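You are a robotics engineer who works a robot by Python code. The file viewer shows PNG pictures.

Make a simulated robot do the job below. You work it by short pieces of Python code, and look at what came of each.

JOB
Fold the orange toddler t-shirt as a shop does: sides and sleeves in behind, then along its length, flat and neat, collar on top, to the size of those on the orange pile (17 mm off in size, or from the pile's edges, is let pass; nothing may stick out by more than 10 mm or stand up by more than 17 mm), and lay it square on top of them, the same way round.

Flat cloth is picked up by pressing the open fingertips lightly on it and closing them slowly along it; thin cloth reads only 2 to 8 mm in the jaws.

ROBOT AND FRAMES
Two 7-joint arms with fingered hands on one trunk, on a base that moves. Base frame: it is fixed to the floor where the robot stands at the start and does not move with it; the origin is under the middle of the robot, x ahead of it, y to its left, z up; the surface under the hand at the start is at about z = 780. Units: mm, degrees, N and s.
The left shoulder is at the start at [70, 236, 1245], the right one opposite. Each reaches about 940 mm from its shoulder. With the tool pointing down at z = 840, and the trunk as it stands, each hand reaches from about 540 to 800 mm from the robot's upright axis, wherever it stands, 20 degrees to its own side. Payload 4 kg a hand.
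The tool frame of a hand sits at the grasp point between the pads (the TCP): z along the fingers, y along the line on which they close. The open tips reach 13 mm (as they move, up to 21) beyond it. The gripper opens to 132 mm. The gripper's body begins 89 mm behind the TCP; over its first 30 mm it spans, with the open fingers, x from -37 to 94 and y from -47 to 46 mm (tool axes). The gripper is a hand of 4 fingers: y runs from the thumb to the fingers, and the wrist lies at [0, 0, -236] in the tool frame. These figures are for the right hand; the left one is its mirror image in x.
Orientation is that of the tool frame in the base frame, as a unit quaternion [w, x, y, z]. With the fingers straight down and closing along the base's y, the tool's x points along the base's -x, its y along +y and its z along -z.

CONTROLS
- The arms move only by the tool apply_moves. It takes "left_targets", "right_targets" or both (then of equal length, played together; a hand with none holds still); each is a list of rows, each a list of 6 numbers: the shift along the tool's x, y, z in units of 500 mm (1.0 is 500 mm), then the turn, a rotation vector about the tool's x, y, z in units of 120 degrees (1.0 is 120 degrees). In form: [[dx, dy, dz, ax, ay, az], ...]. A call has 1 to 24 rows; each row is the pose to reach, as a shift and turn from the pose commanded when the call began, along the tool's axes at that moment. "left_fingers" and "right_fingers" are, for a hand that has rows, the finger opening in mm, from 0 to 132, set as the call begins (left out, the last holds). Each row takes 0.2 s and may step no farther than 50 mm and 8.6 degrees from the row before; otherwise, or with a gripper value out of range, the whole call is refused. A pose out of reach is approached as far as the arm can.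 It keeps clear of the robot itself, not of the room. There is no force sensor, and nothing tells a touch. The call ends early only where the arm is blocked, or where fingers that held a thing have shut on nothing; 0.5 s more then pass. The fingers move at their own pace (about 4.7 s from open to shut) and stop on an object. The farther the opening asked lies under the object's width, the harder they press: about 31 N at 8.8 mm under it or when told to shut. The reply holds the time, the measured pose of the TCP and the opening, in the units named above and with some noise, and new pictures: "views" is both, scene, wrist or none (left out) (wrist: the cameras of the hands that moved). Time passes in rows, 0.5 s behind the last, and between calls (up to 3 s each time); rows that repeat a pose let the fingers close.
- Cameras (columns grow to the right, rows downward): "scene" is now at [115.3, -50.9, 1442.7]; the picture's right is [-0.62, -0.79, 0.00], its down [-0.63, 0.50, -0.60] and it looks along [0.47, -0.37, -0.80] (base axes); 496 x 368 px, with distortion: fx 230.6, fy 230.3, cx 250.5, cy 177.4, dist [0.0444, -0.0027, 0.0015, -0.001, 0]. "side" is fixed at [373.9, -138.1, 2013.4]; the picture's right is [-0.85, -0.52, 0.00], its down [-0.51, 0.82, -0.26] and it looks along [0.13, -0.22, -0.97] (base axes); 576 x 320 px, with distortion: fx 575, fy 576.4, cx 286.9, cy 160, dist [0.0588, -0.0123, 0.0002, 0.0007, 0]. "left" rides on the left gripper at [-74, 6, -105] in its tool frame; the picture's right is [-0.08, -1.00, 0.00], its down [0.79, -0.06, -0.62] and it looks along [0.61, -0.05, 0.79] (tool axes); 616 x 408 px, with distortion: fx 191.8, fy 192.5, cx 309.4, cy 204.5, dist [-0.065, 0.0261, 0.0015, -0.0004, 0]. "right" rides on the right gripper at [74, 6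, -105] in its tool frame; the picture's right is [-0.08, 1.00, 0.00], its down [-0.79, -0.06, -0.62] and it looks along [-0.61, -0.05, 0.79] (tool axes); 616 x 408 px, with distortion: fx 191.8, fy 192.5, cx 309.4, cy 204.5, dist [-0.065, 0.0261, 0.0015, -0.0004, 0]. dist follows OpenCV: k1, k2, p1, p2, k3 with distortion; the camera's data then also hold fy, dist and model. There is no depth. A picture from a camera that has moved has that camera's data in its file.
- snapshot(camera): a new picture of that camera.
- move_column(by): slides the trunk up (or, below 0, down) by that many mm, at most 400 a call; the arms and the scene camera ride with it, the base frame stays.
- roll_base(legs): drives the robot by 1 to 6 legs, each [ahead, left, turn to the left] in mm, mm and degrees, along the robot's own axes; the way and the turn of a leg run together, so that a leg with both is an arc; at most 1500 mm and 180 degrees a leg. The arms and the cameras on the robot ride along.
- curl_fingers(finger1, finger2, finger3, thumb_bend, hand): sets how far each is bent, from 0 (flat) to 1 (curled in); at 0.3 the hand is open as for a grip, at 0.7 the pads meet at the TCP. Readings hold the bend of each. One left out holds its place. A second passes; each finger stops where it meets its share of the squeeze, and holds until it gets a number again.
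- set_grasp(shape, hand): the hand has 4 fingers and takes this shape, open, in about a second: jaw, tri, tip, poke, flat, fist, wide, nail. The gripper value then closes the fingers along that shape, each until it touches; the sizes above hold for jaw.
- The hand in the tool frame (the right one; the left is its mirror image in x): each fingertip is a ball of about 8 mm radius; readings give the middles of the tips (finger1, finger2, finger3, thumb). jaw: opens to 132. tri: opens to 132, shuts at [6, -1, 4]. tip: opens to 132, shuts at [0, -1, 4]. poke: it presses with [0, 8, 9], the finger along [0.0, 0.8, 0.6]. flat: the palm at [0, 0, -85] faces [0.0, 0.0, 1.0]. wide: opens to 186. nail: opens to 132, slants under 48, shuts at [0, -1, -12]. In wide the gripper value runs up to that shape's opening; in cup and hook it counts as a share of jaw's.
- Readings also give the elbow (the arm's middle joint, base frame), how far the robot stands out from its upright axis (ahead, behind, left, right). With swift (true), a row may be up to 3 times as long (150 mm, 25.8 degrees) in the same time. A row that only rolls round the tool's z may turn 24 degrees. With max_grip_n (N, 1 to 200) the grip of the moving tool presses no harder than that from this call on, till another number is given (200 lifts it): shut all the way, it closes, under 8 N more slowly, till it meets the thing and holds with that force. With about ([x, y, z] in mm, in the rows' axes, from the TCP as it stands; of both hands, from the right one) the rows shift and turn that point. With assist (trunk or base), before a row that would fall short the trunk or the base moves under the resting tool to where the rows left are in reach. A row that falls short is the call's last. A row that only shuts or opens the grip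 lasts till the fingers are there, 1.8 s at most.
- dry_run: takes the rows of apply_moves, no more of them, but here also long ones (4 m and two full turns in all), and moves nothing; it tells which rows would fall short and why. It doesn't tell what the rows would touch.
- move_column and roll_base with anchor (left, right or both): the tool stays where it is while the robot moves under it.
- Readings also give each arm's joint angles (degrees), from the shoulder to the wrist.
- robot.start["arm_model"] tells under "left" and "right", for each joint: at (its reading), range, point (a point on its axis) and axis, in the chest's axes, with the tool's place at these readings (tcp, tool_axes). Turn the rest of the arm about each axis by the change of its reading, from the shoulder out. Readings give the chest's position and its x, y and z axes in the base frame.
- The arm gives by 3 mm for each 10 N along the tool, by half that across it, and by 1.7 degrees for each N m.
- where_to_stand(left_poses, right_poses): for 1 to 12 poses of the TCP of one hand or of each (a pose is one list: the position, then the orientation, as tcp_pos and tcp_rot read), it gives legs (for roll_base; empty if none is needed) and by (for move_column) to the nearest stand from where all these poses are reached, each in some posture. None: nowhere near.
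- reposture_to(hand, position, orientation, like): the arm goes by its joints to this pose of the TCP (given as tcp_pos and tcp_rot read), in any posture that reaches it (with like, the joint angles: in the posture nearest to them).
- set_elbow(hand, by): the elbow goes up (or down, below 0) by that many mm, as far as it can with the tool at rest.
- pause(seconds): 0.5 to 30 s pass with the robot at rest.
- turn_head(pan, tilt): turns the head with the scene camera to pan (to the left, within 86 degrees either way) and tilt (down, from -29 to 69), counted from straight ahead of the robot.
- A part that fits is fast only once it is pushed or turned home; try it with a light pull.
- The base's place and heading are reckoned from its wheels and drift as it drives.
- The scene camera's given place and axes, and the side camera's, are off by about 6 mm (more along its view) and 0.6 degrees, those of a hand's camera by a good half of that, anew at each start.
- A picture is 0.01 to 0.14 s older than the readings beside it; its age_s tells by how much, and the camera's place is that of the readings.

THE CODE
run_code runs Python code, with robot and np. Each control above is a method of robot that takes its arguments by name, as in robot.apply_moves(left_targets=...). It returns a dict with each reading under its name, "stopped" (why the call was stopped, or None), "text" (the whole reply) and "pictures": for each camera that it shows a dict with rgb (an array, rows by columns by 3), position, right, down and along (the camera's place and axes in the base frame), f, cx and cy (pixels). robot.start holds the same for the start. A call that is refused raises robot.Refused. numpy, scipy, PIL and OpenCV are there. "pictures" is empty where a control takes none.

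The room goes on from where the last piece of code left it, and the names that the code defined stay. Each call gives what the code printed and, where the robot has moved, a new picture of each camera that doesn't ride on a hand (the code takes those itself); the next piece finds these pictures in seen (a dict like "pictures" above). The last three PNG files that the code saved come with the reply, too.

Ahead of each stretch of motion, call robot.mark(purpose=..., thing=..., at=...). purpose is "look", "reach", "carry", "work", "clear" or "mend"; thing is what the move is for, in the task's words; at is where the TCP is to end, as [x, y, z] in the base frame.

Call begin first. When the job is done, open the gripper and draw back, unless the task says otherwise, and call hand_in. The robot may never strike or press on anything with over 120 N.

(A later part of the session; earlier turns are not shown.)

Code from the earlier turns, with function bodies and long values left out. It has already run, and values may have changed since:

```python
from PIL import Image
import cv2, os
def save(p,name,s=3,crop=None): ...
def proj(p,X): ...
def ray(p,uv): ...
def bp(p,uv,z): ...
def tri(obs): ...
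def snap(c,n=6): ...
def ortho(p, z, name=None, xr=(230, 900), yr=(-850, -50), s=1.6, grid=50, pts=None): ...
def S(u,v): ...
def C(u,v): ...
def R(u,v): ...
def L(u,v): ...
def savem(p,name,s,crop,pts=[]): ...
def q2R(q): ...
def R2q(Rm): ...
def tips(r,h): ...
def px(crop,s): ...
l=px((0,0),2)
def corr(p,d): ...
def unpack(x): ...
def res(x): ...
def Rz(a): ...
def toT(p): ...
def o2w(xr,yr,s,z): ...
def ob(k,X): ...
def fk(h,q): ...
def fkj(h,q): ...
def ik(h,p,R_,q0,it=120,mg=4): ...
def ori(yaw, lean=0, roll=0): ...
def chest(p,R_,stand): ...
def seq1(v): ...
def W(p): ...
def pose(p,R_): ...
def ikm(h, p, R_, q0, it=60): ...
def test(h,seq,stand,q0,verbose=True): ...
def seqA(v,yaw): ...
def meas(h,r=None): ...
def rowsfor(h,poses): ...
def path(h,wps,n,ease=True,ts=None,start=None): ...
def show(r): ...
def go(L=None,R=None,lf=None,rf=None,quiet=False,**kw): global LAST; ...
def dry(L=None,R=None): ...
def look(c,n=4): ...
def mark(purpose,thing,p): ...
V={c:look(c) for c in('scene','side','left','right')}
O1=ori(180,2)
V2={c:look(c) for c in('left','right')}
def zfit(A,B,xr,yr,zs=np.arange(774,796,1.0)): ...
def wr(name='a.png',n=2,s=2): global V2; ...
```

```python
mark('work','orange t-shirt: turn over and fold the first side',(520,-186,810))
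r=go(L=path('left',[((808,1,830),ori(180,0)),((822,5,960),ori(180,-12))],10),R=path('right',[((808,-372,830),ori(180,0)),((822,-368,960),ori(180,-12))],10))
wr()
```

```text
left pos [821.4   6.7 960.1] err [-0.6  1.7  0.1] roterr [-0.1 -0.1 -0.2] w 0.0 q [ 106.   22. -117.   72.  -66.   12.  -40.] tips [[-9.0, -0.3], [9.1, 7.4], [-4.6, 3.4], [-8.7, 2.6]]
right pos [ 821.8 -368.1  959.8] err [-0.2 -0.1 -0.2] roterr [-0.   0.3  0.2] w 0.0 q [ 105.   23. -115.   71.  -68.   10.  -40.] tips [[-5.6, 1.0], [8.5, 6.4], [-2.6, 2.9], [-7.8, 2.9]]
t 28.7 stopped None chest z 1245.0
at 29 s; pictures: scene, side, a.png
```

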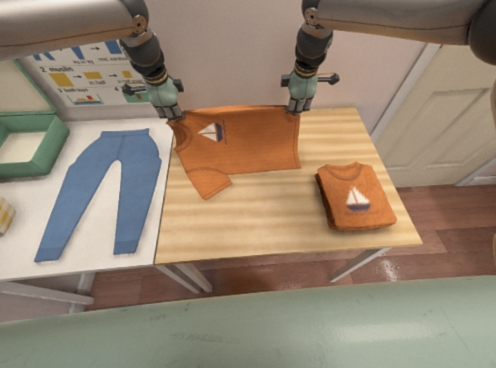

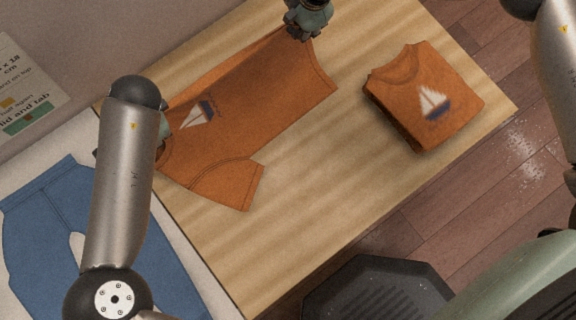

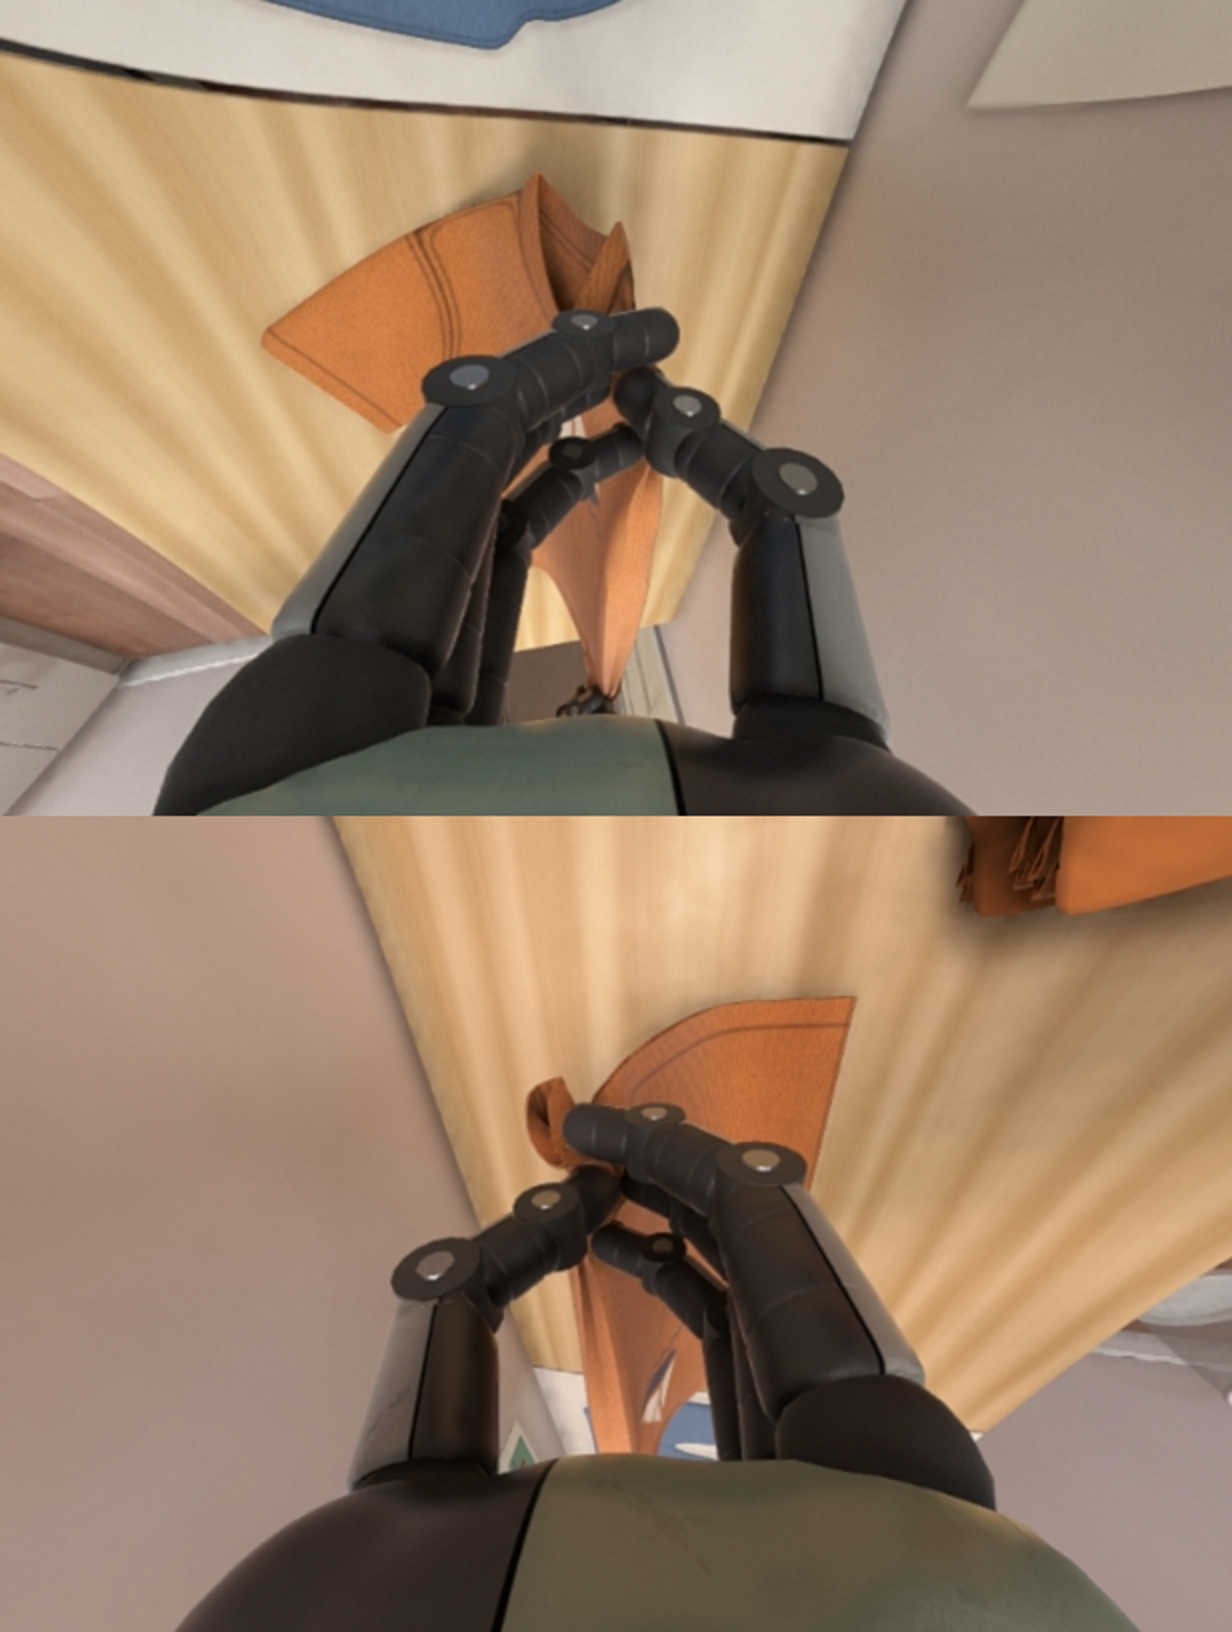

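```python
Lp=path('left',[((880,10,1150),ori(180,-22))],11);Rp=path('right',[((880,-363,1150),ori(180,-22))],11)
r=go(L=Lp,R=Rp)
wr()
V={c:look(c) for c in('scene','side')}
save(V['scene'],'b.png',4,(130,20,400,270));save(V['side'],'c.png',2.5)
```

```text
left pos [ 879.2   11.5 1150.8] err [-0.8  1.5  0.8] roterr [-0.1  0.2 -0.3] w 0.0 q [ 121.   16. -118.   58.  -73.   21.  -48.] tips [[-9.0, -0.3], [8.7, 7.6], [-4.6, 3.4], [-8.7, 2.6]]
right pos [ 880.5 -362.5 1150.3] err [0.5 0.5 0.3] roterr [-0.   0.3  0.1] w 0.0 q [ 120.   16. -115.   57.  -75.   18.  -48.] tips [[-5.6, 1.0], [8.5, 6.4], [-2.6, 2.9], [-7.8, 2.9]]
t 32.0 stopped None chest z 1245.0
at 33 s; pictures: scene, side, a.png, b.png, c.png
```

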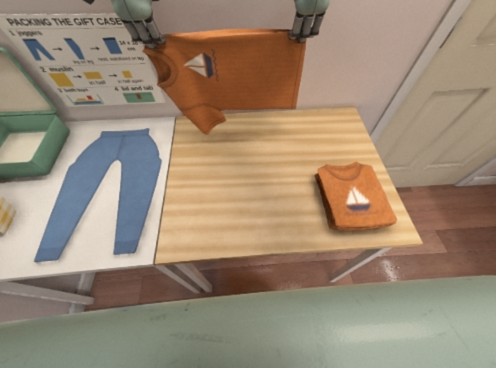

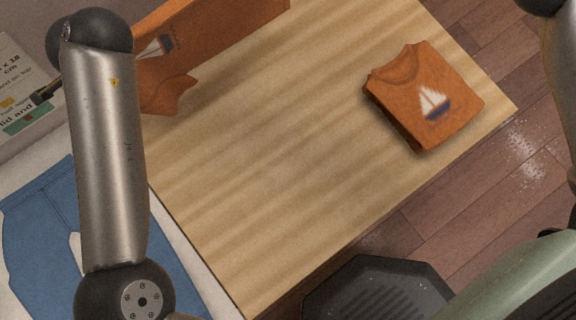

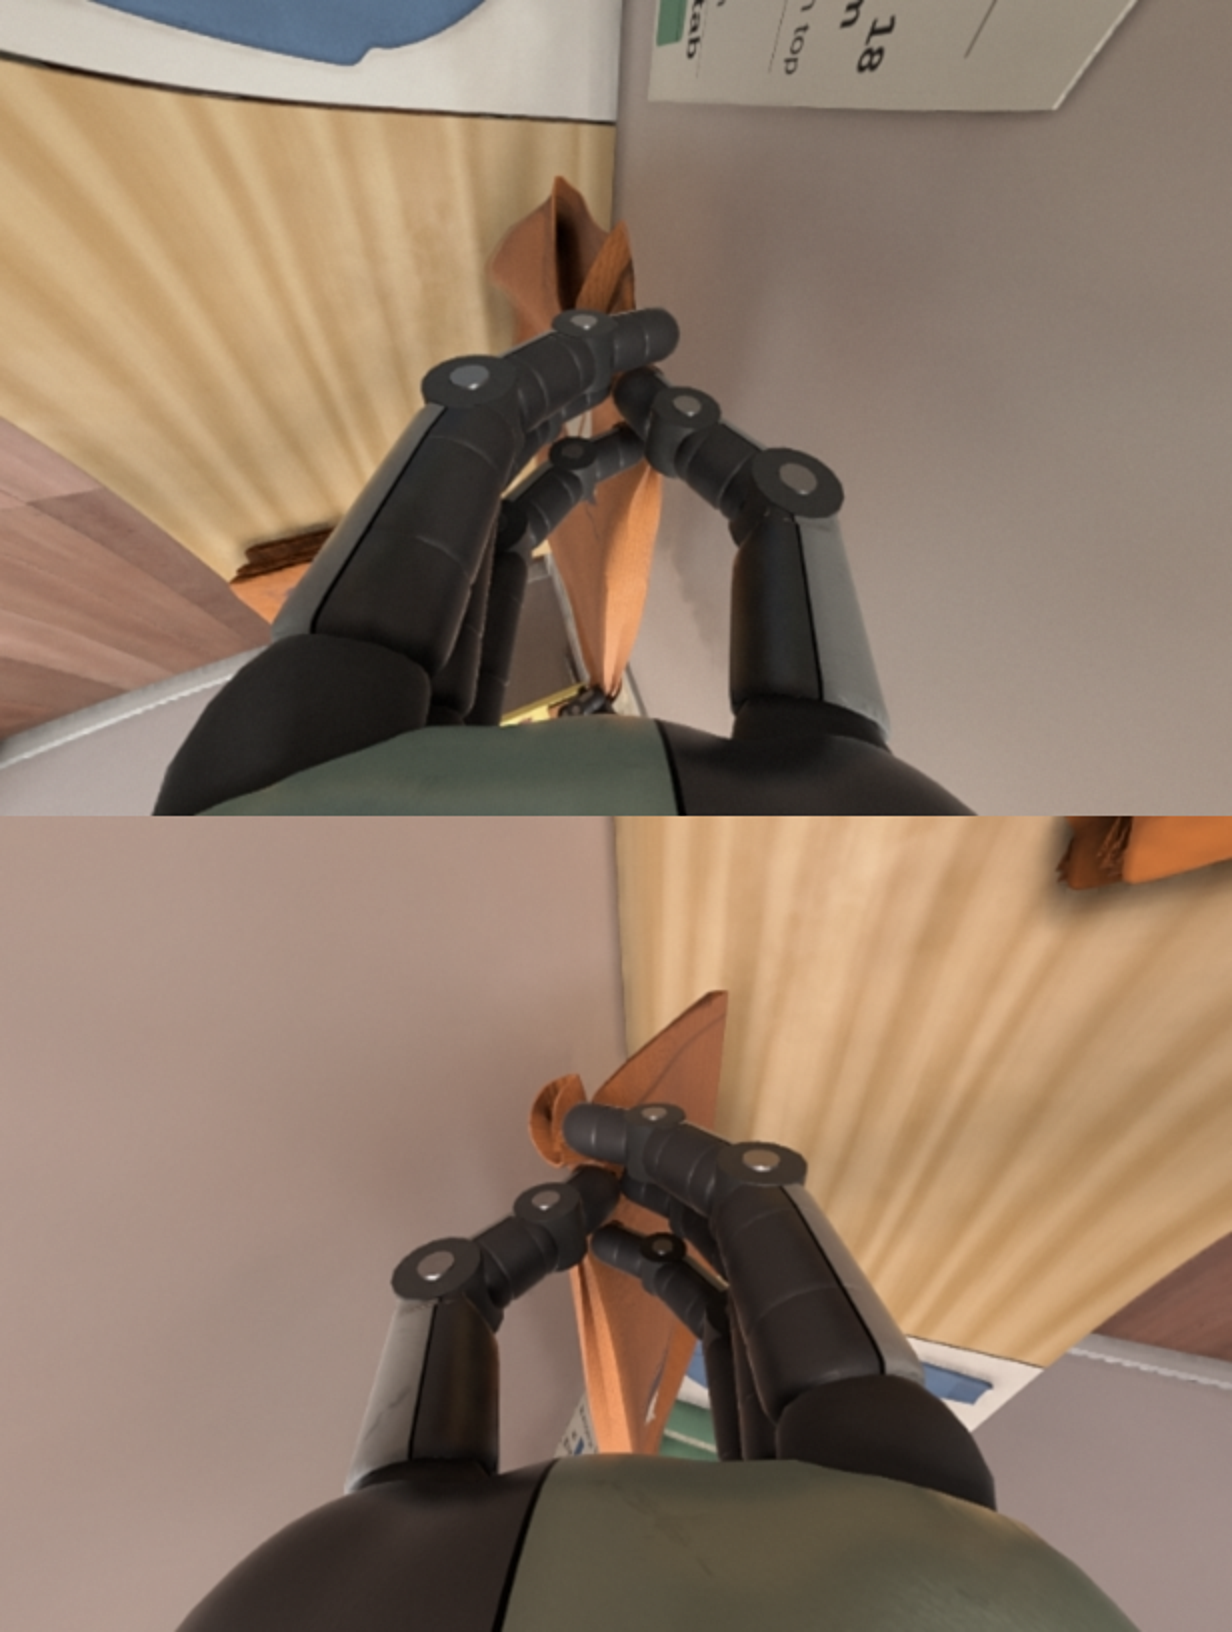

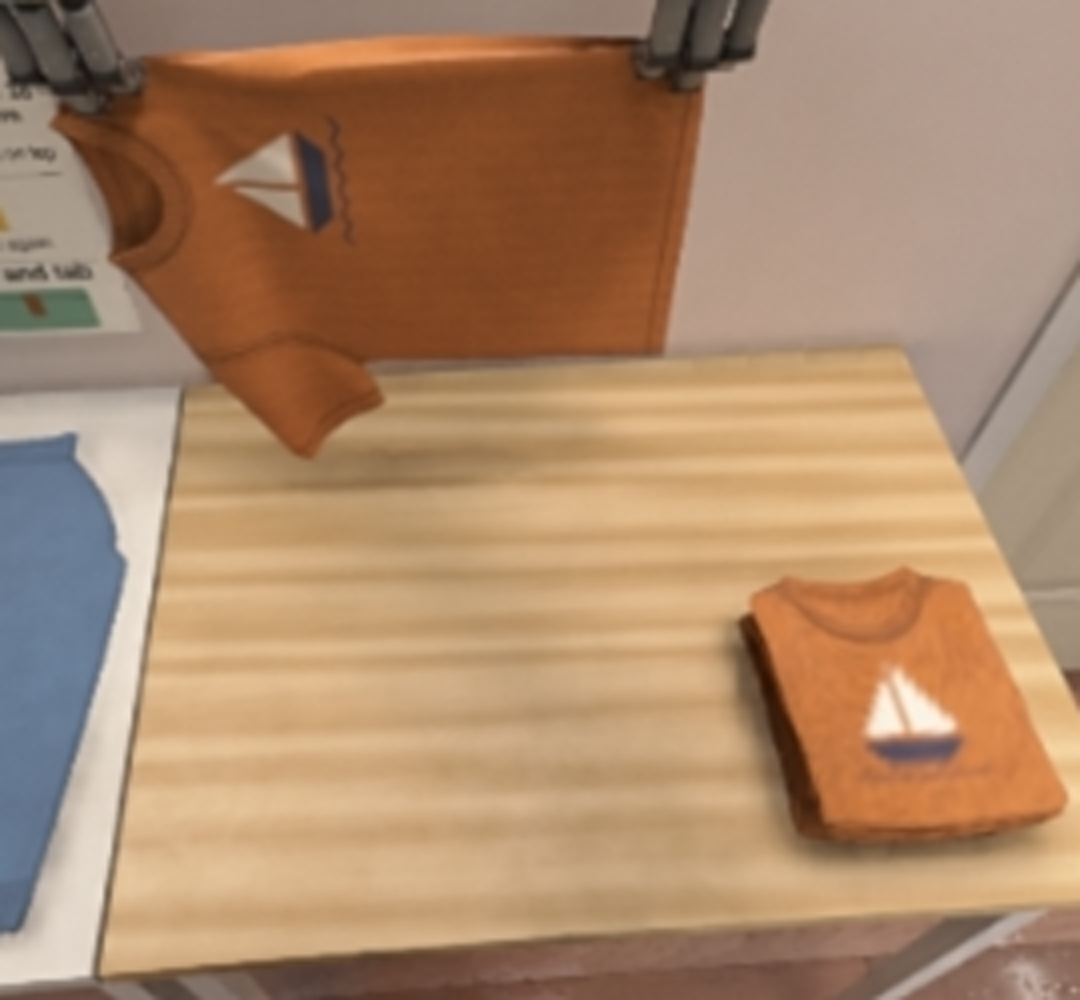

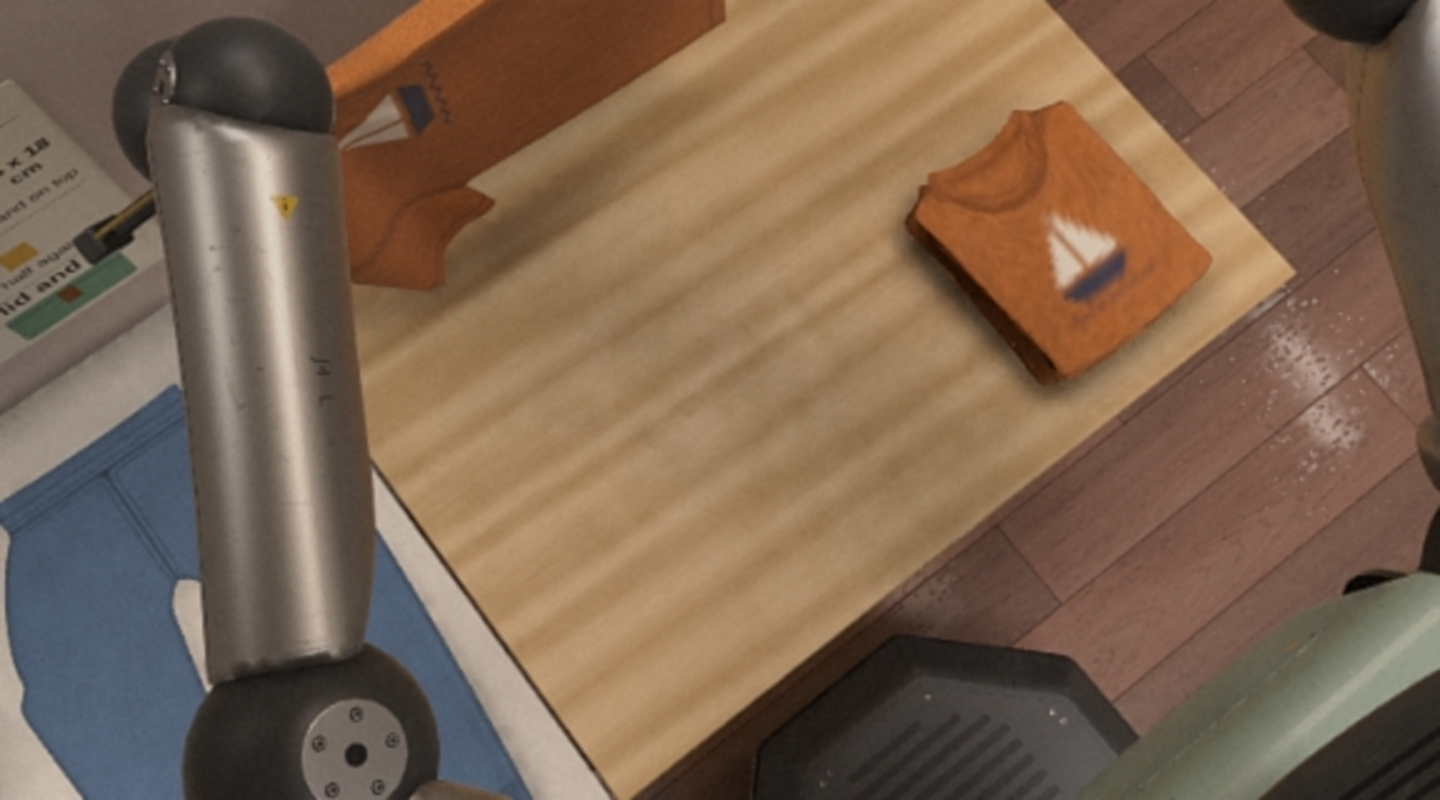

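```python
sc=px((130,20),4);sd=px((0,0),2.5)
print('tip',tri([(V['scene'],sc(310,458)),(V['side'],sd(441,288))]))
print('bot',tri([(V['scene'],sc(385,400)),(V['side'],sd(495,203))]))
print('hem',tri([(V['scene'],sc(663,353)),(V['side'],sd(726,21)),(V2['right'],l(726,991-816))]))
print('sail',tri([(V['scene'],sc(306,226)),(V['side'],sd(413,138))]))
print('collar',tri([(V['scene'],sc(109,259)),(V2['left'],l(559,176))]))
```

```text
tip (array([870.6, -68. , 819.6]), [1.2, 1.2])
bot (array([ 883.6, -143.8,  873.4]), [1.9, 1.9])
hem (array([ 885.6, -391.8,  905.2]), [3.1, 2.3, 0.9])
sail (array([ 889.7, -103.1, 1040.3]), [3.0, 3.0])
collar (array([ 897.5,   52.9, 1013.8]), [0.3, 0.3])
at 33 s; pictures: none, as the robot has not moved
```

```python
def both(wps,n,vl=10,vr=-363,**k):
    return dict(L=path('left',[((u,vl,z),ori(180,a_)) for u,z,a_ in wps],n,**k),R=path('right',[((u,vr,z),ori(180,a_)) for u,z,a_ in wps],n,**k))
dry(**both([(872,1118,-22),(815,1095,-23),(760,1045,-26),(515,812,-40)],24))
r=go(**both([(872,1118,-22),(815,1095,-23),(740,1025,-26)],12))
V={c:look(c) for c in('scene','side')}
save(V['scene'],'b.png',4,(130,20,400,270));wr(s=1.5)
```

```text
right hand would fall short: row 23, 24 (row 23: joint 3, 5 at its end (1 is at the shoulder); short by 8.0 mm and 1.0 degrees; another posture of the arm reaches the last pose; with assist the robot looks for a place from which the rows are in reach)
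left fingertips at the last pose, as now bent (base frame): [[500.0, -152.0, 819.0], [483.0, -170.0, 802.0], [482.0, -195.0, 814.0], [493.0, -174.0, 816.0]]
right fingertips at the last pose, as now bent (base frame): [[350.0, -545.0, 815.0], [351.0, -521.0, 801.0], [366.0, -502.0, 812.0], [360.0, -524.0, 816.0]]
left pos [ 739.3   10.9 1025. ] err [-0.7  0.9  0. ] roterr [-0.1  0.1 -0.1] w 0.0 q [ 117.   39. -114.  110.  -67.   -7.  -21.] tips [[-9.0, -0.3], [8.7, 7.6], [-6.6, 2.5], [-8.7, 2.6]]
right pos [ 739.6 -363.6 1024.6] err [-0.4 -0.6 -0.4] roterr [-0.1  0.1  0.1] w 0.0 q [ 115.   38. -111.  109.  -70.   -8.  -20.] tips [[-5.6, 1.0], [8.5, 6.4], [-2.5, 2.0], [-7.8, 2.9]]
t 35.8 stopped None chest z 1245.5
at 37 s; pictures: scene, side, b.png, a.png
```

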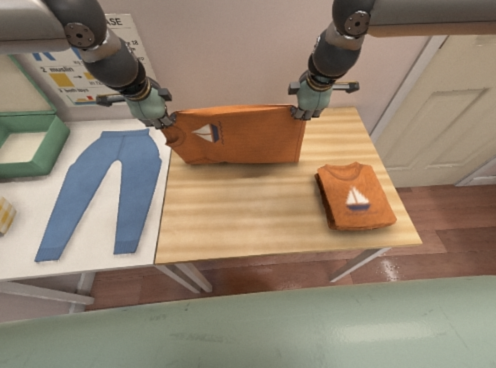

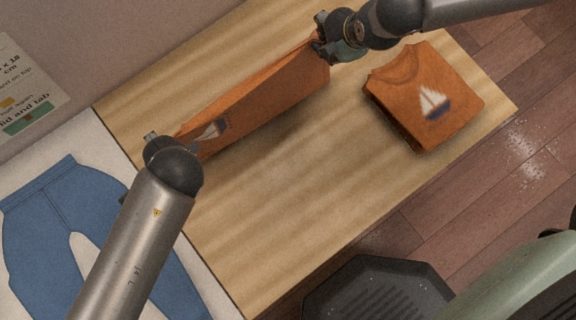

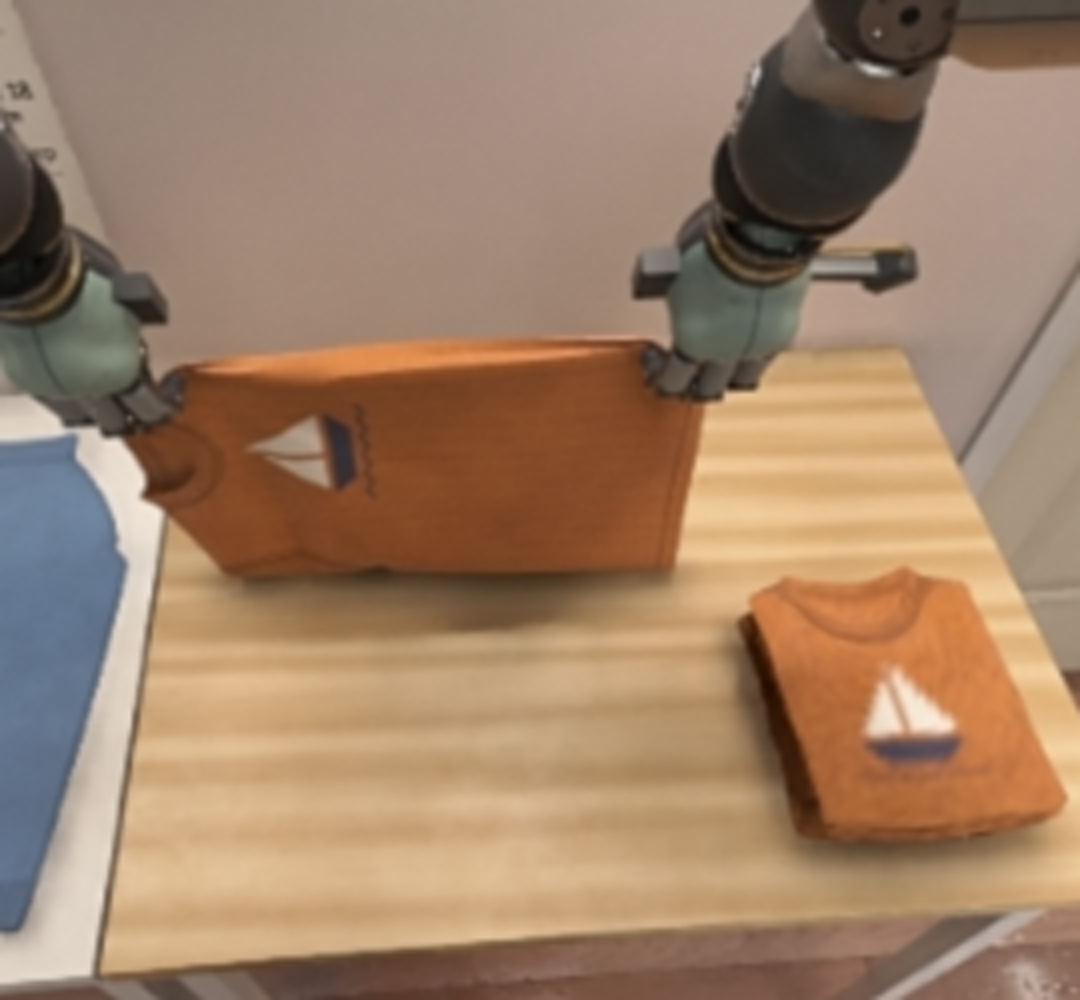

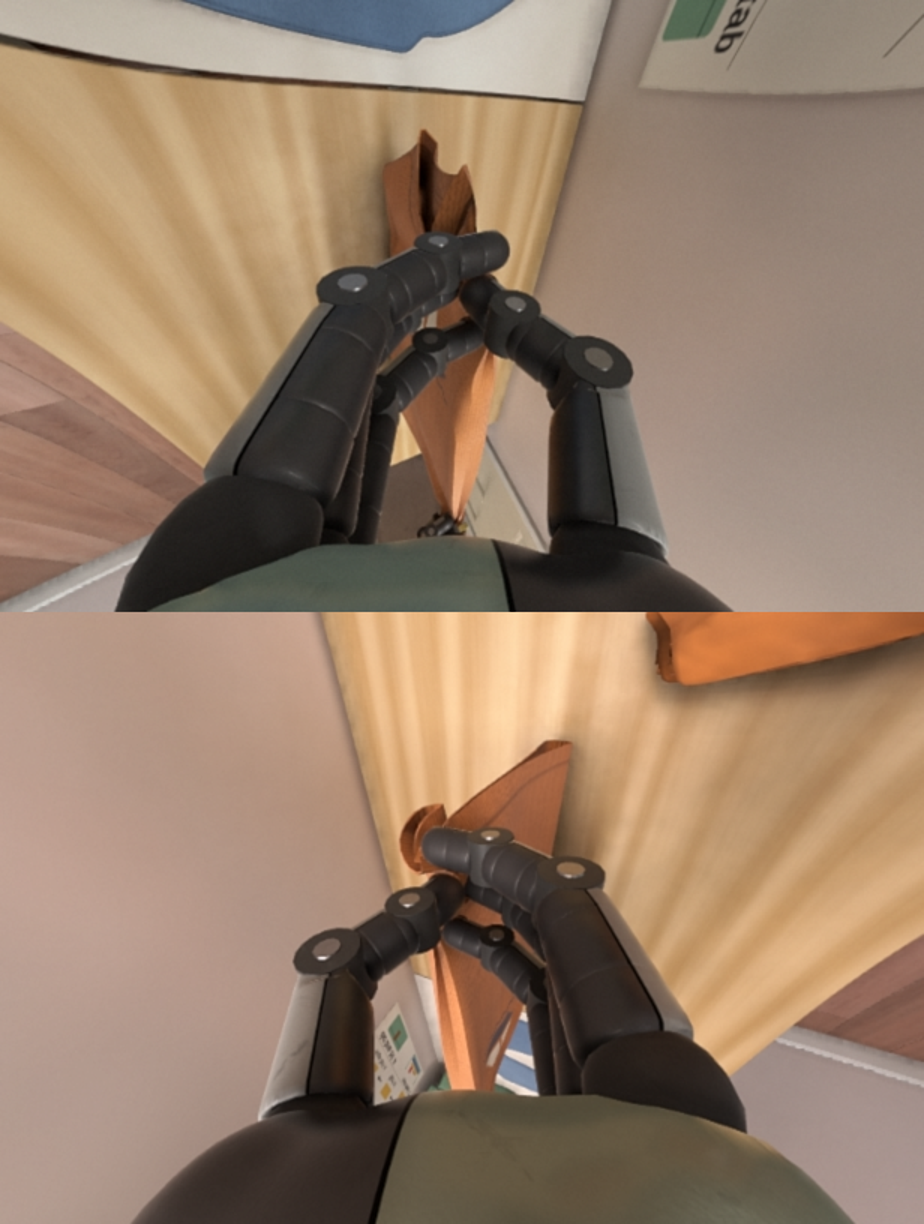

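```python
seg=both([(635,925,-30),(522,812,-33)],15)
d_=dry(**seg)
if 'every row is in reach' in d_['text']:
    r=go(**seg)
    V={c:look(c) for c in('scene','side')}
    ortho(V['side'],790,'o1.png',xr=(400,950),yr=(-500,150),s=2);ortho(V['scene'],790,'o2.png',xr=(400,950),yr=(-500,150),s=2);wr(s=1.5)
```

```text
every row is in reach
left fingertips at the last pose, as now bent (base frame): [[507.0, -155.0, 818.0], [488.0, -172.0, 802.0], [489.0, -197.0, 814.0], [500.0, -177.0, 815.0]]
right fingertips at the last pose, as now bent (base frame): [[357.0, -548.0, 814.0], [357.0, -523.0, 801.0], [372.0, -504.0, 812.0], [367.0, -527.0, 815.0]]
left pos [520.9  11.4 812.2] err [-1.1  1.4  0.2] roterr [-0.1  0.2 -0.2] w 0.0 q [  85.   41. -126.  138.  -65.  -64.    1.] tips [[-9.0, -0.3], [8.7, 7.8], [-6.6, 2.5], [-8.7, 2.6]]
right pos [ 521.8 -363.1  811.8] err [-0.2 -0.1 -0.2] roterr [-0.1  0.1  0.3] w 0.0 q [  88.   32. -130.  138.  -70.  -63.   15.] tips [[-5.6, 1.0], [8.5, 6.4], [-4.4, 2.1], [-6.7, 2.6]]
t 40.3 stopped None chest z 1243.1
at 40 s; pictures: scene, side, o1.png, o2.png, a.png
```

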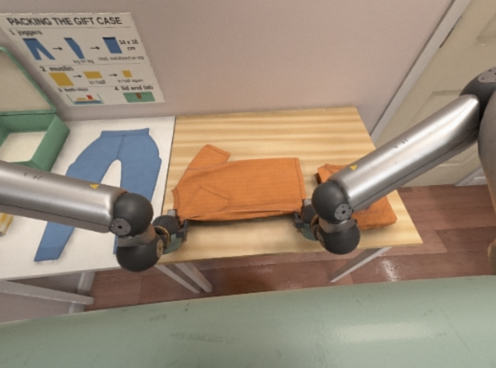

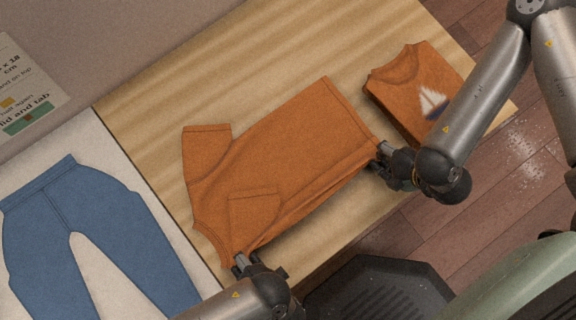

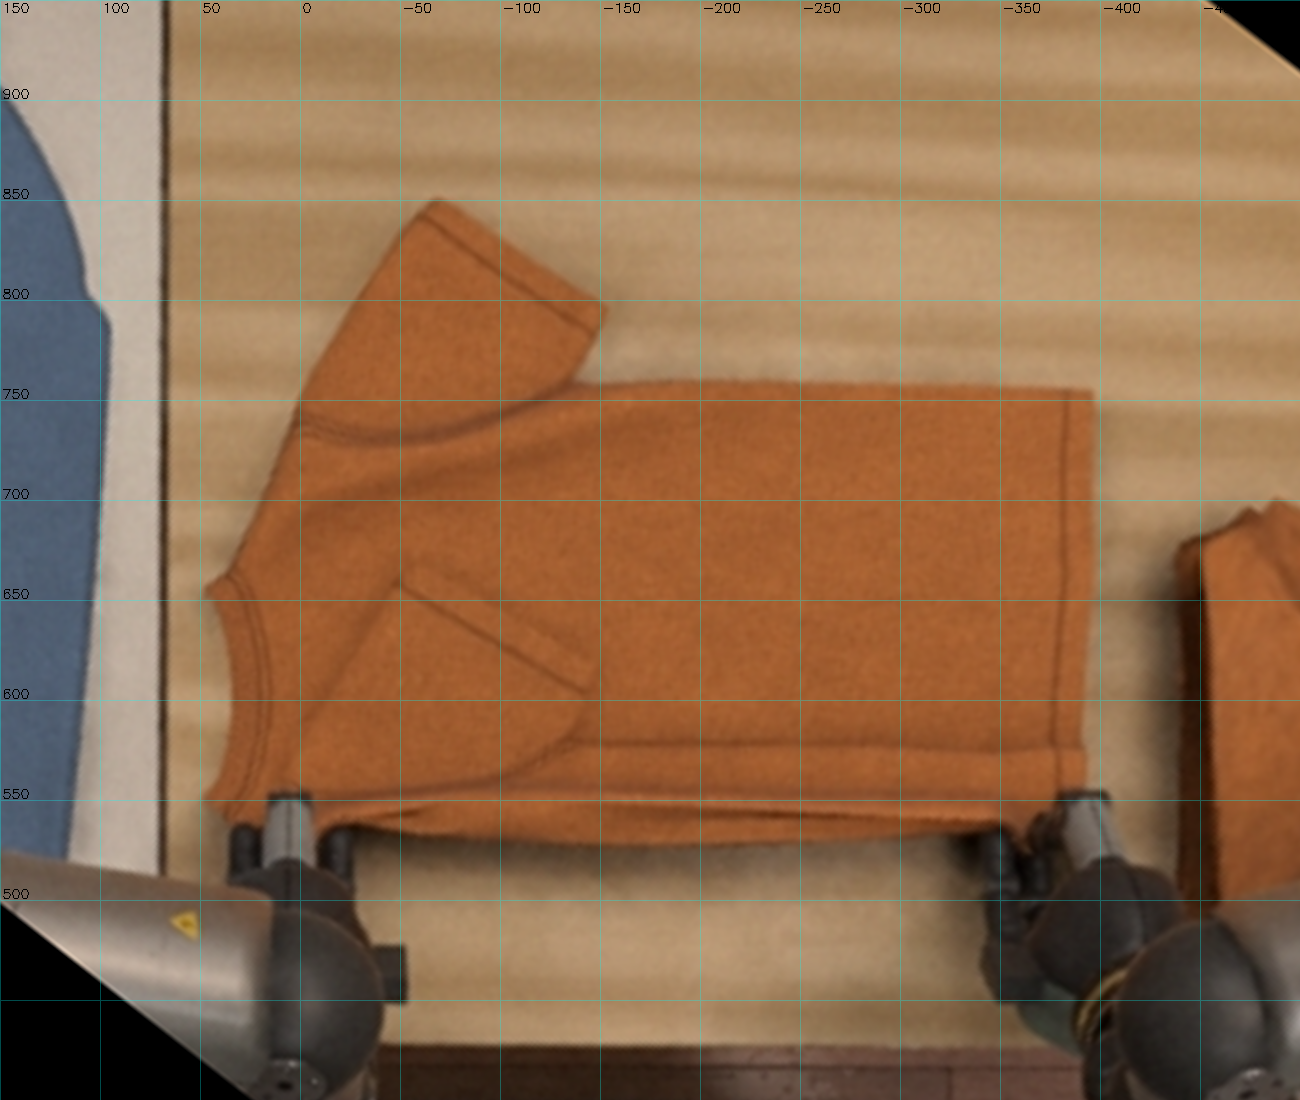

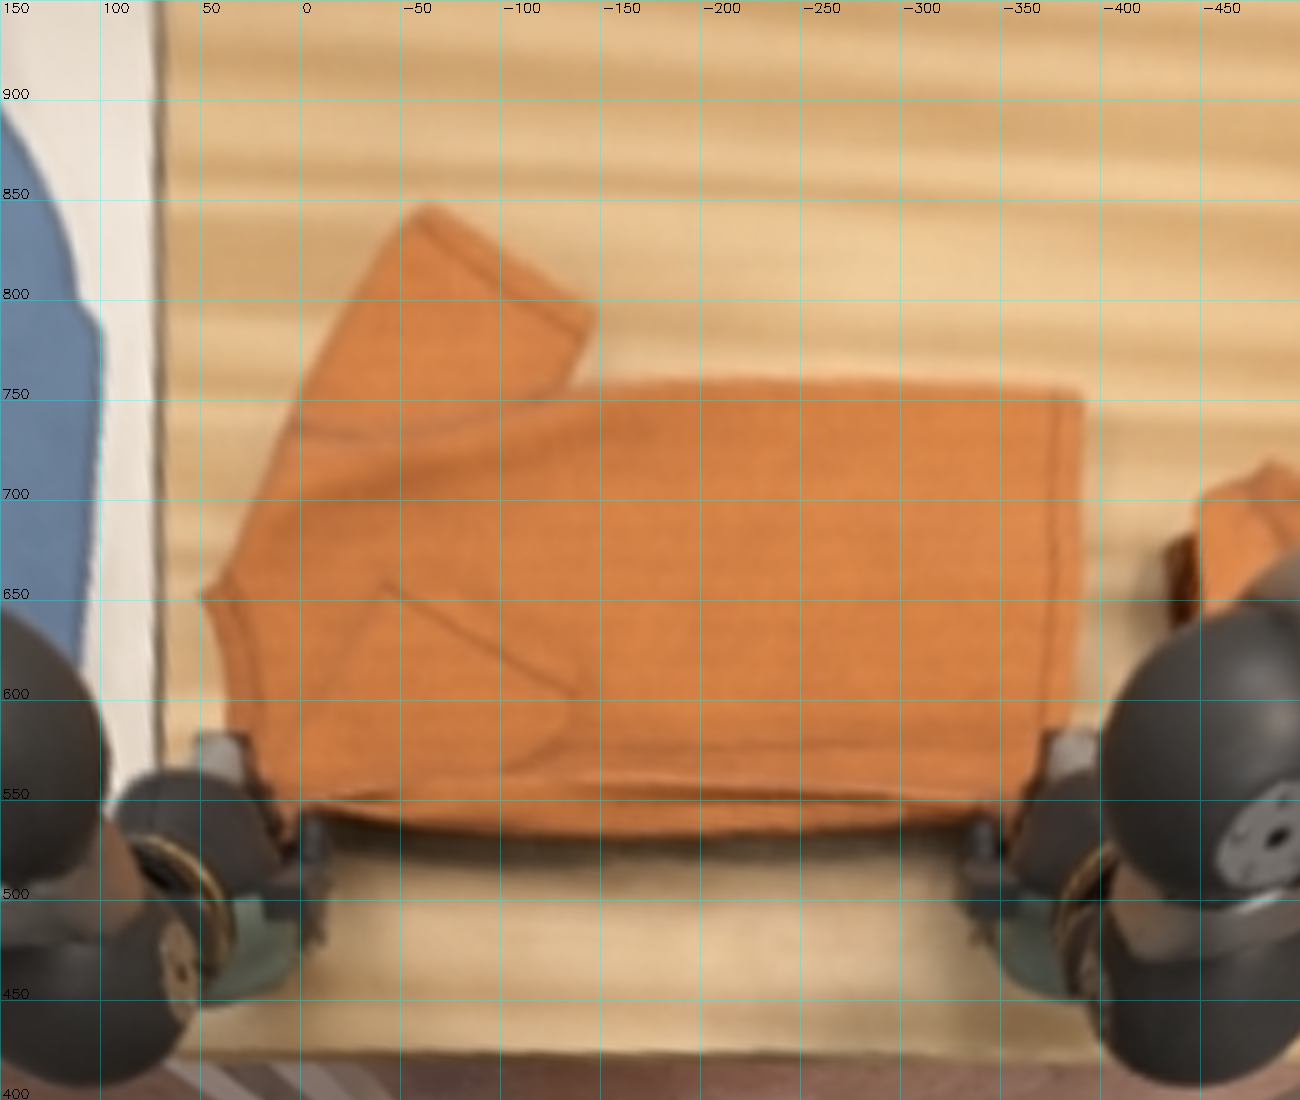

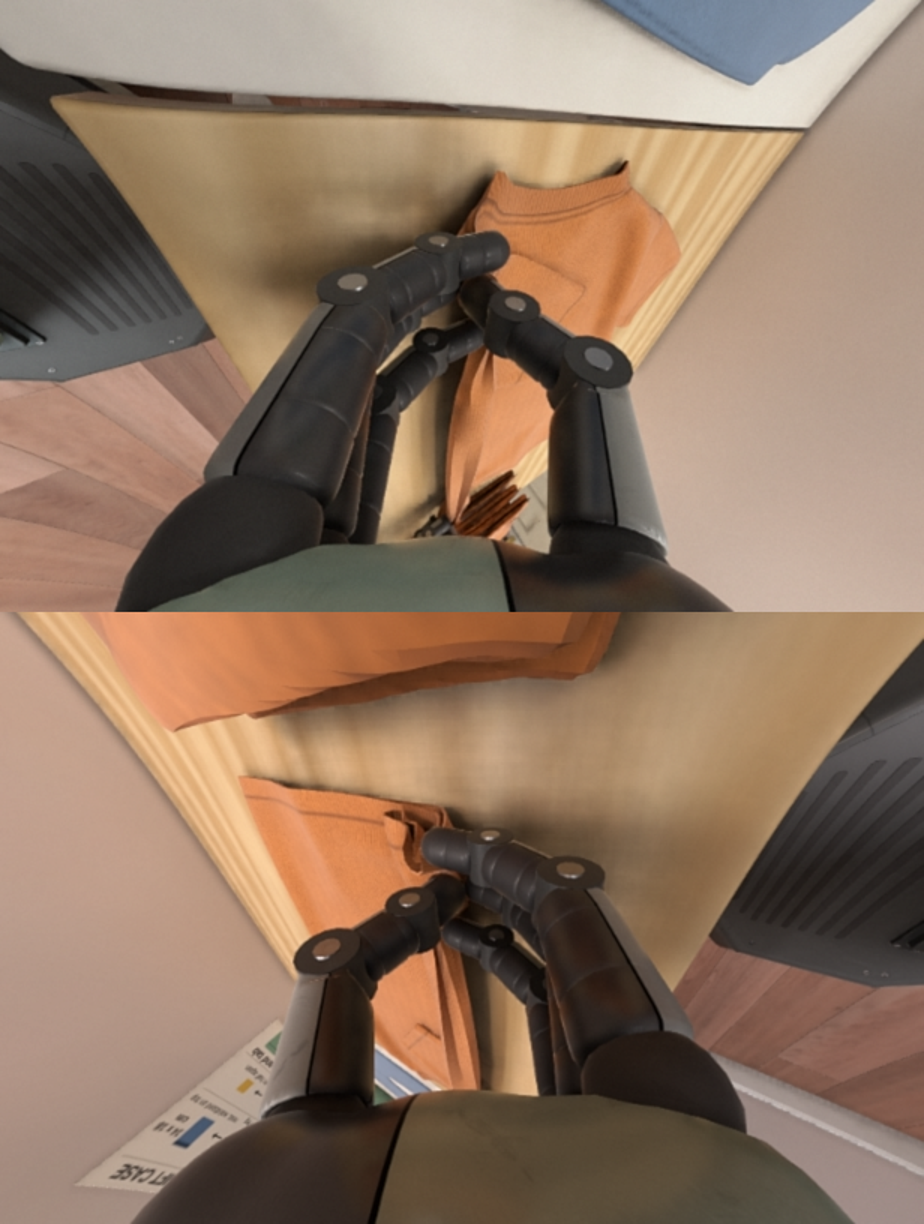

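```python
mark('clear','orange t-shirt',(520,-176,900))
seg=both([(520,813,-31),(503,812,-20),(497,835,-14),(530,900,-8)],14,ts=np.array([0,0.25,0.55,0.72,1]),ease=False)
d_=dry(**seg)
if 'every row is in reach' in d_['text']:
    r=go(**seg,lf=40,rf=40)
    V={c:look(c) for c in('scene','side')}
    ortho(V['side'],790,'o1.png',xr=(400,950),yr=(-500,150),s=2);ortho(V['scene'],790,'o2.png',xr=(400,950),yr=(-500,150),s=2);wr(s=2)
```

```text
every row is in reach
left fingertips at the last pose, as now bent (base frame): [[516.0, -158.0, 902.0], [492.0, -174.0, 892.0], [497.0, -200.0, 900.0], [508.0, -180.0, 899.0]]
right fingertips at the last pose, as now bent (base frame): [[365.0, -551.0, 900.0], [360.0, -524.0, 892.0], [380.0, -507.0, 898.0], [374.0, -529.0, 899.0]]
left pos [528.5  11.3 901. ] err [-1.5  1.3  1. ] roterr [ 0.  -0.1 -0.2] w 40.9 q [ 103.   45. -112.  135.  -74.  -11.   -3.] tips [[27.8, 5.5], [28.2, 4.7], [27.9, 4.4], [-29.7, 2.8]]
right pos [ 530.6 -363.3  899.2] err [ 0.6 -0.3 -0.8] roterr [0.1 0.1 0.1] w 39.6 q [ 105.   42. -115.  134.  -72.  -11.   -0.] tips [[28.5, 5.7], [28.5, 4.6], [28.2, 5.6], [-29.8, 3.3]]
t 44.2 stopped None chest z 1245.3
at 44 s; pictures: scene, side, o1.png, o2.png, a.png
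```

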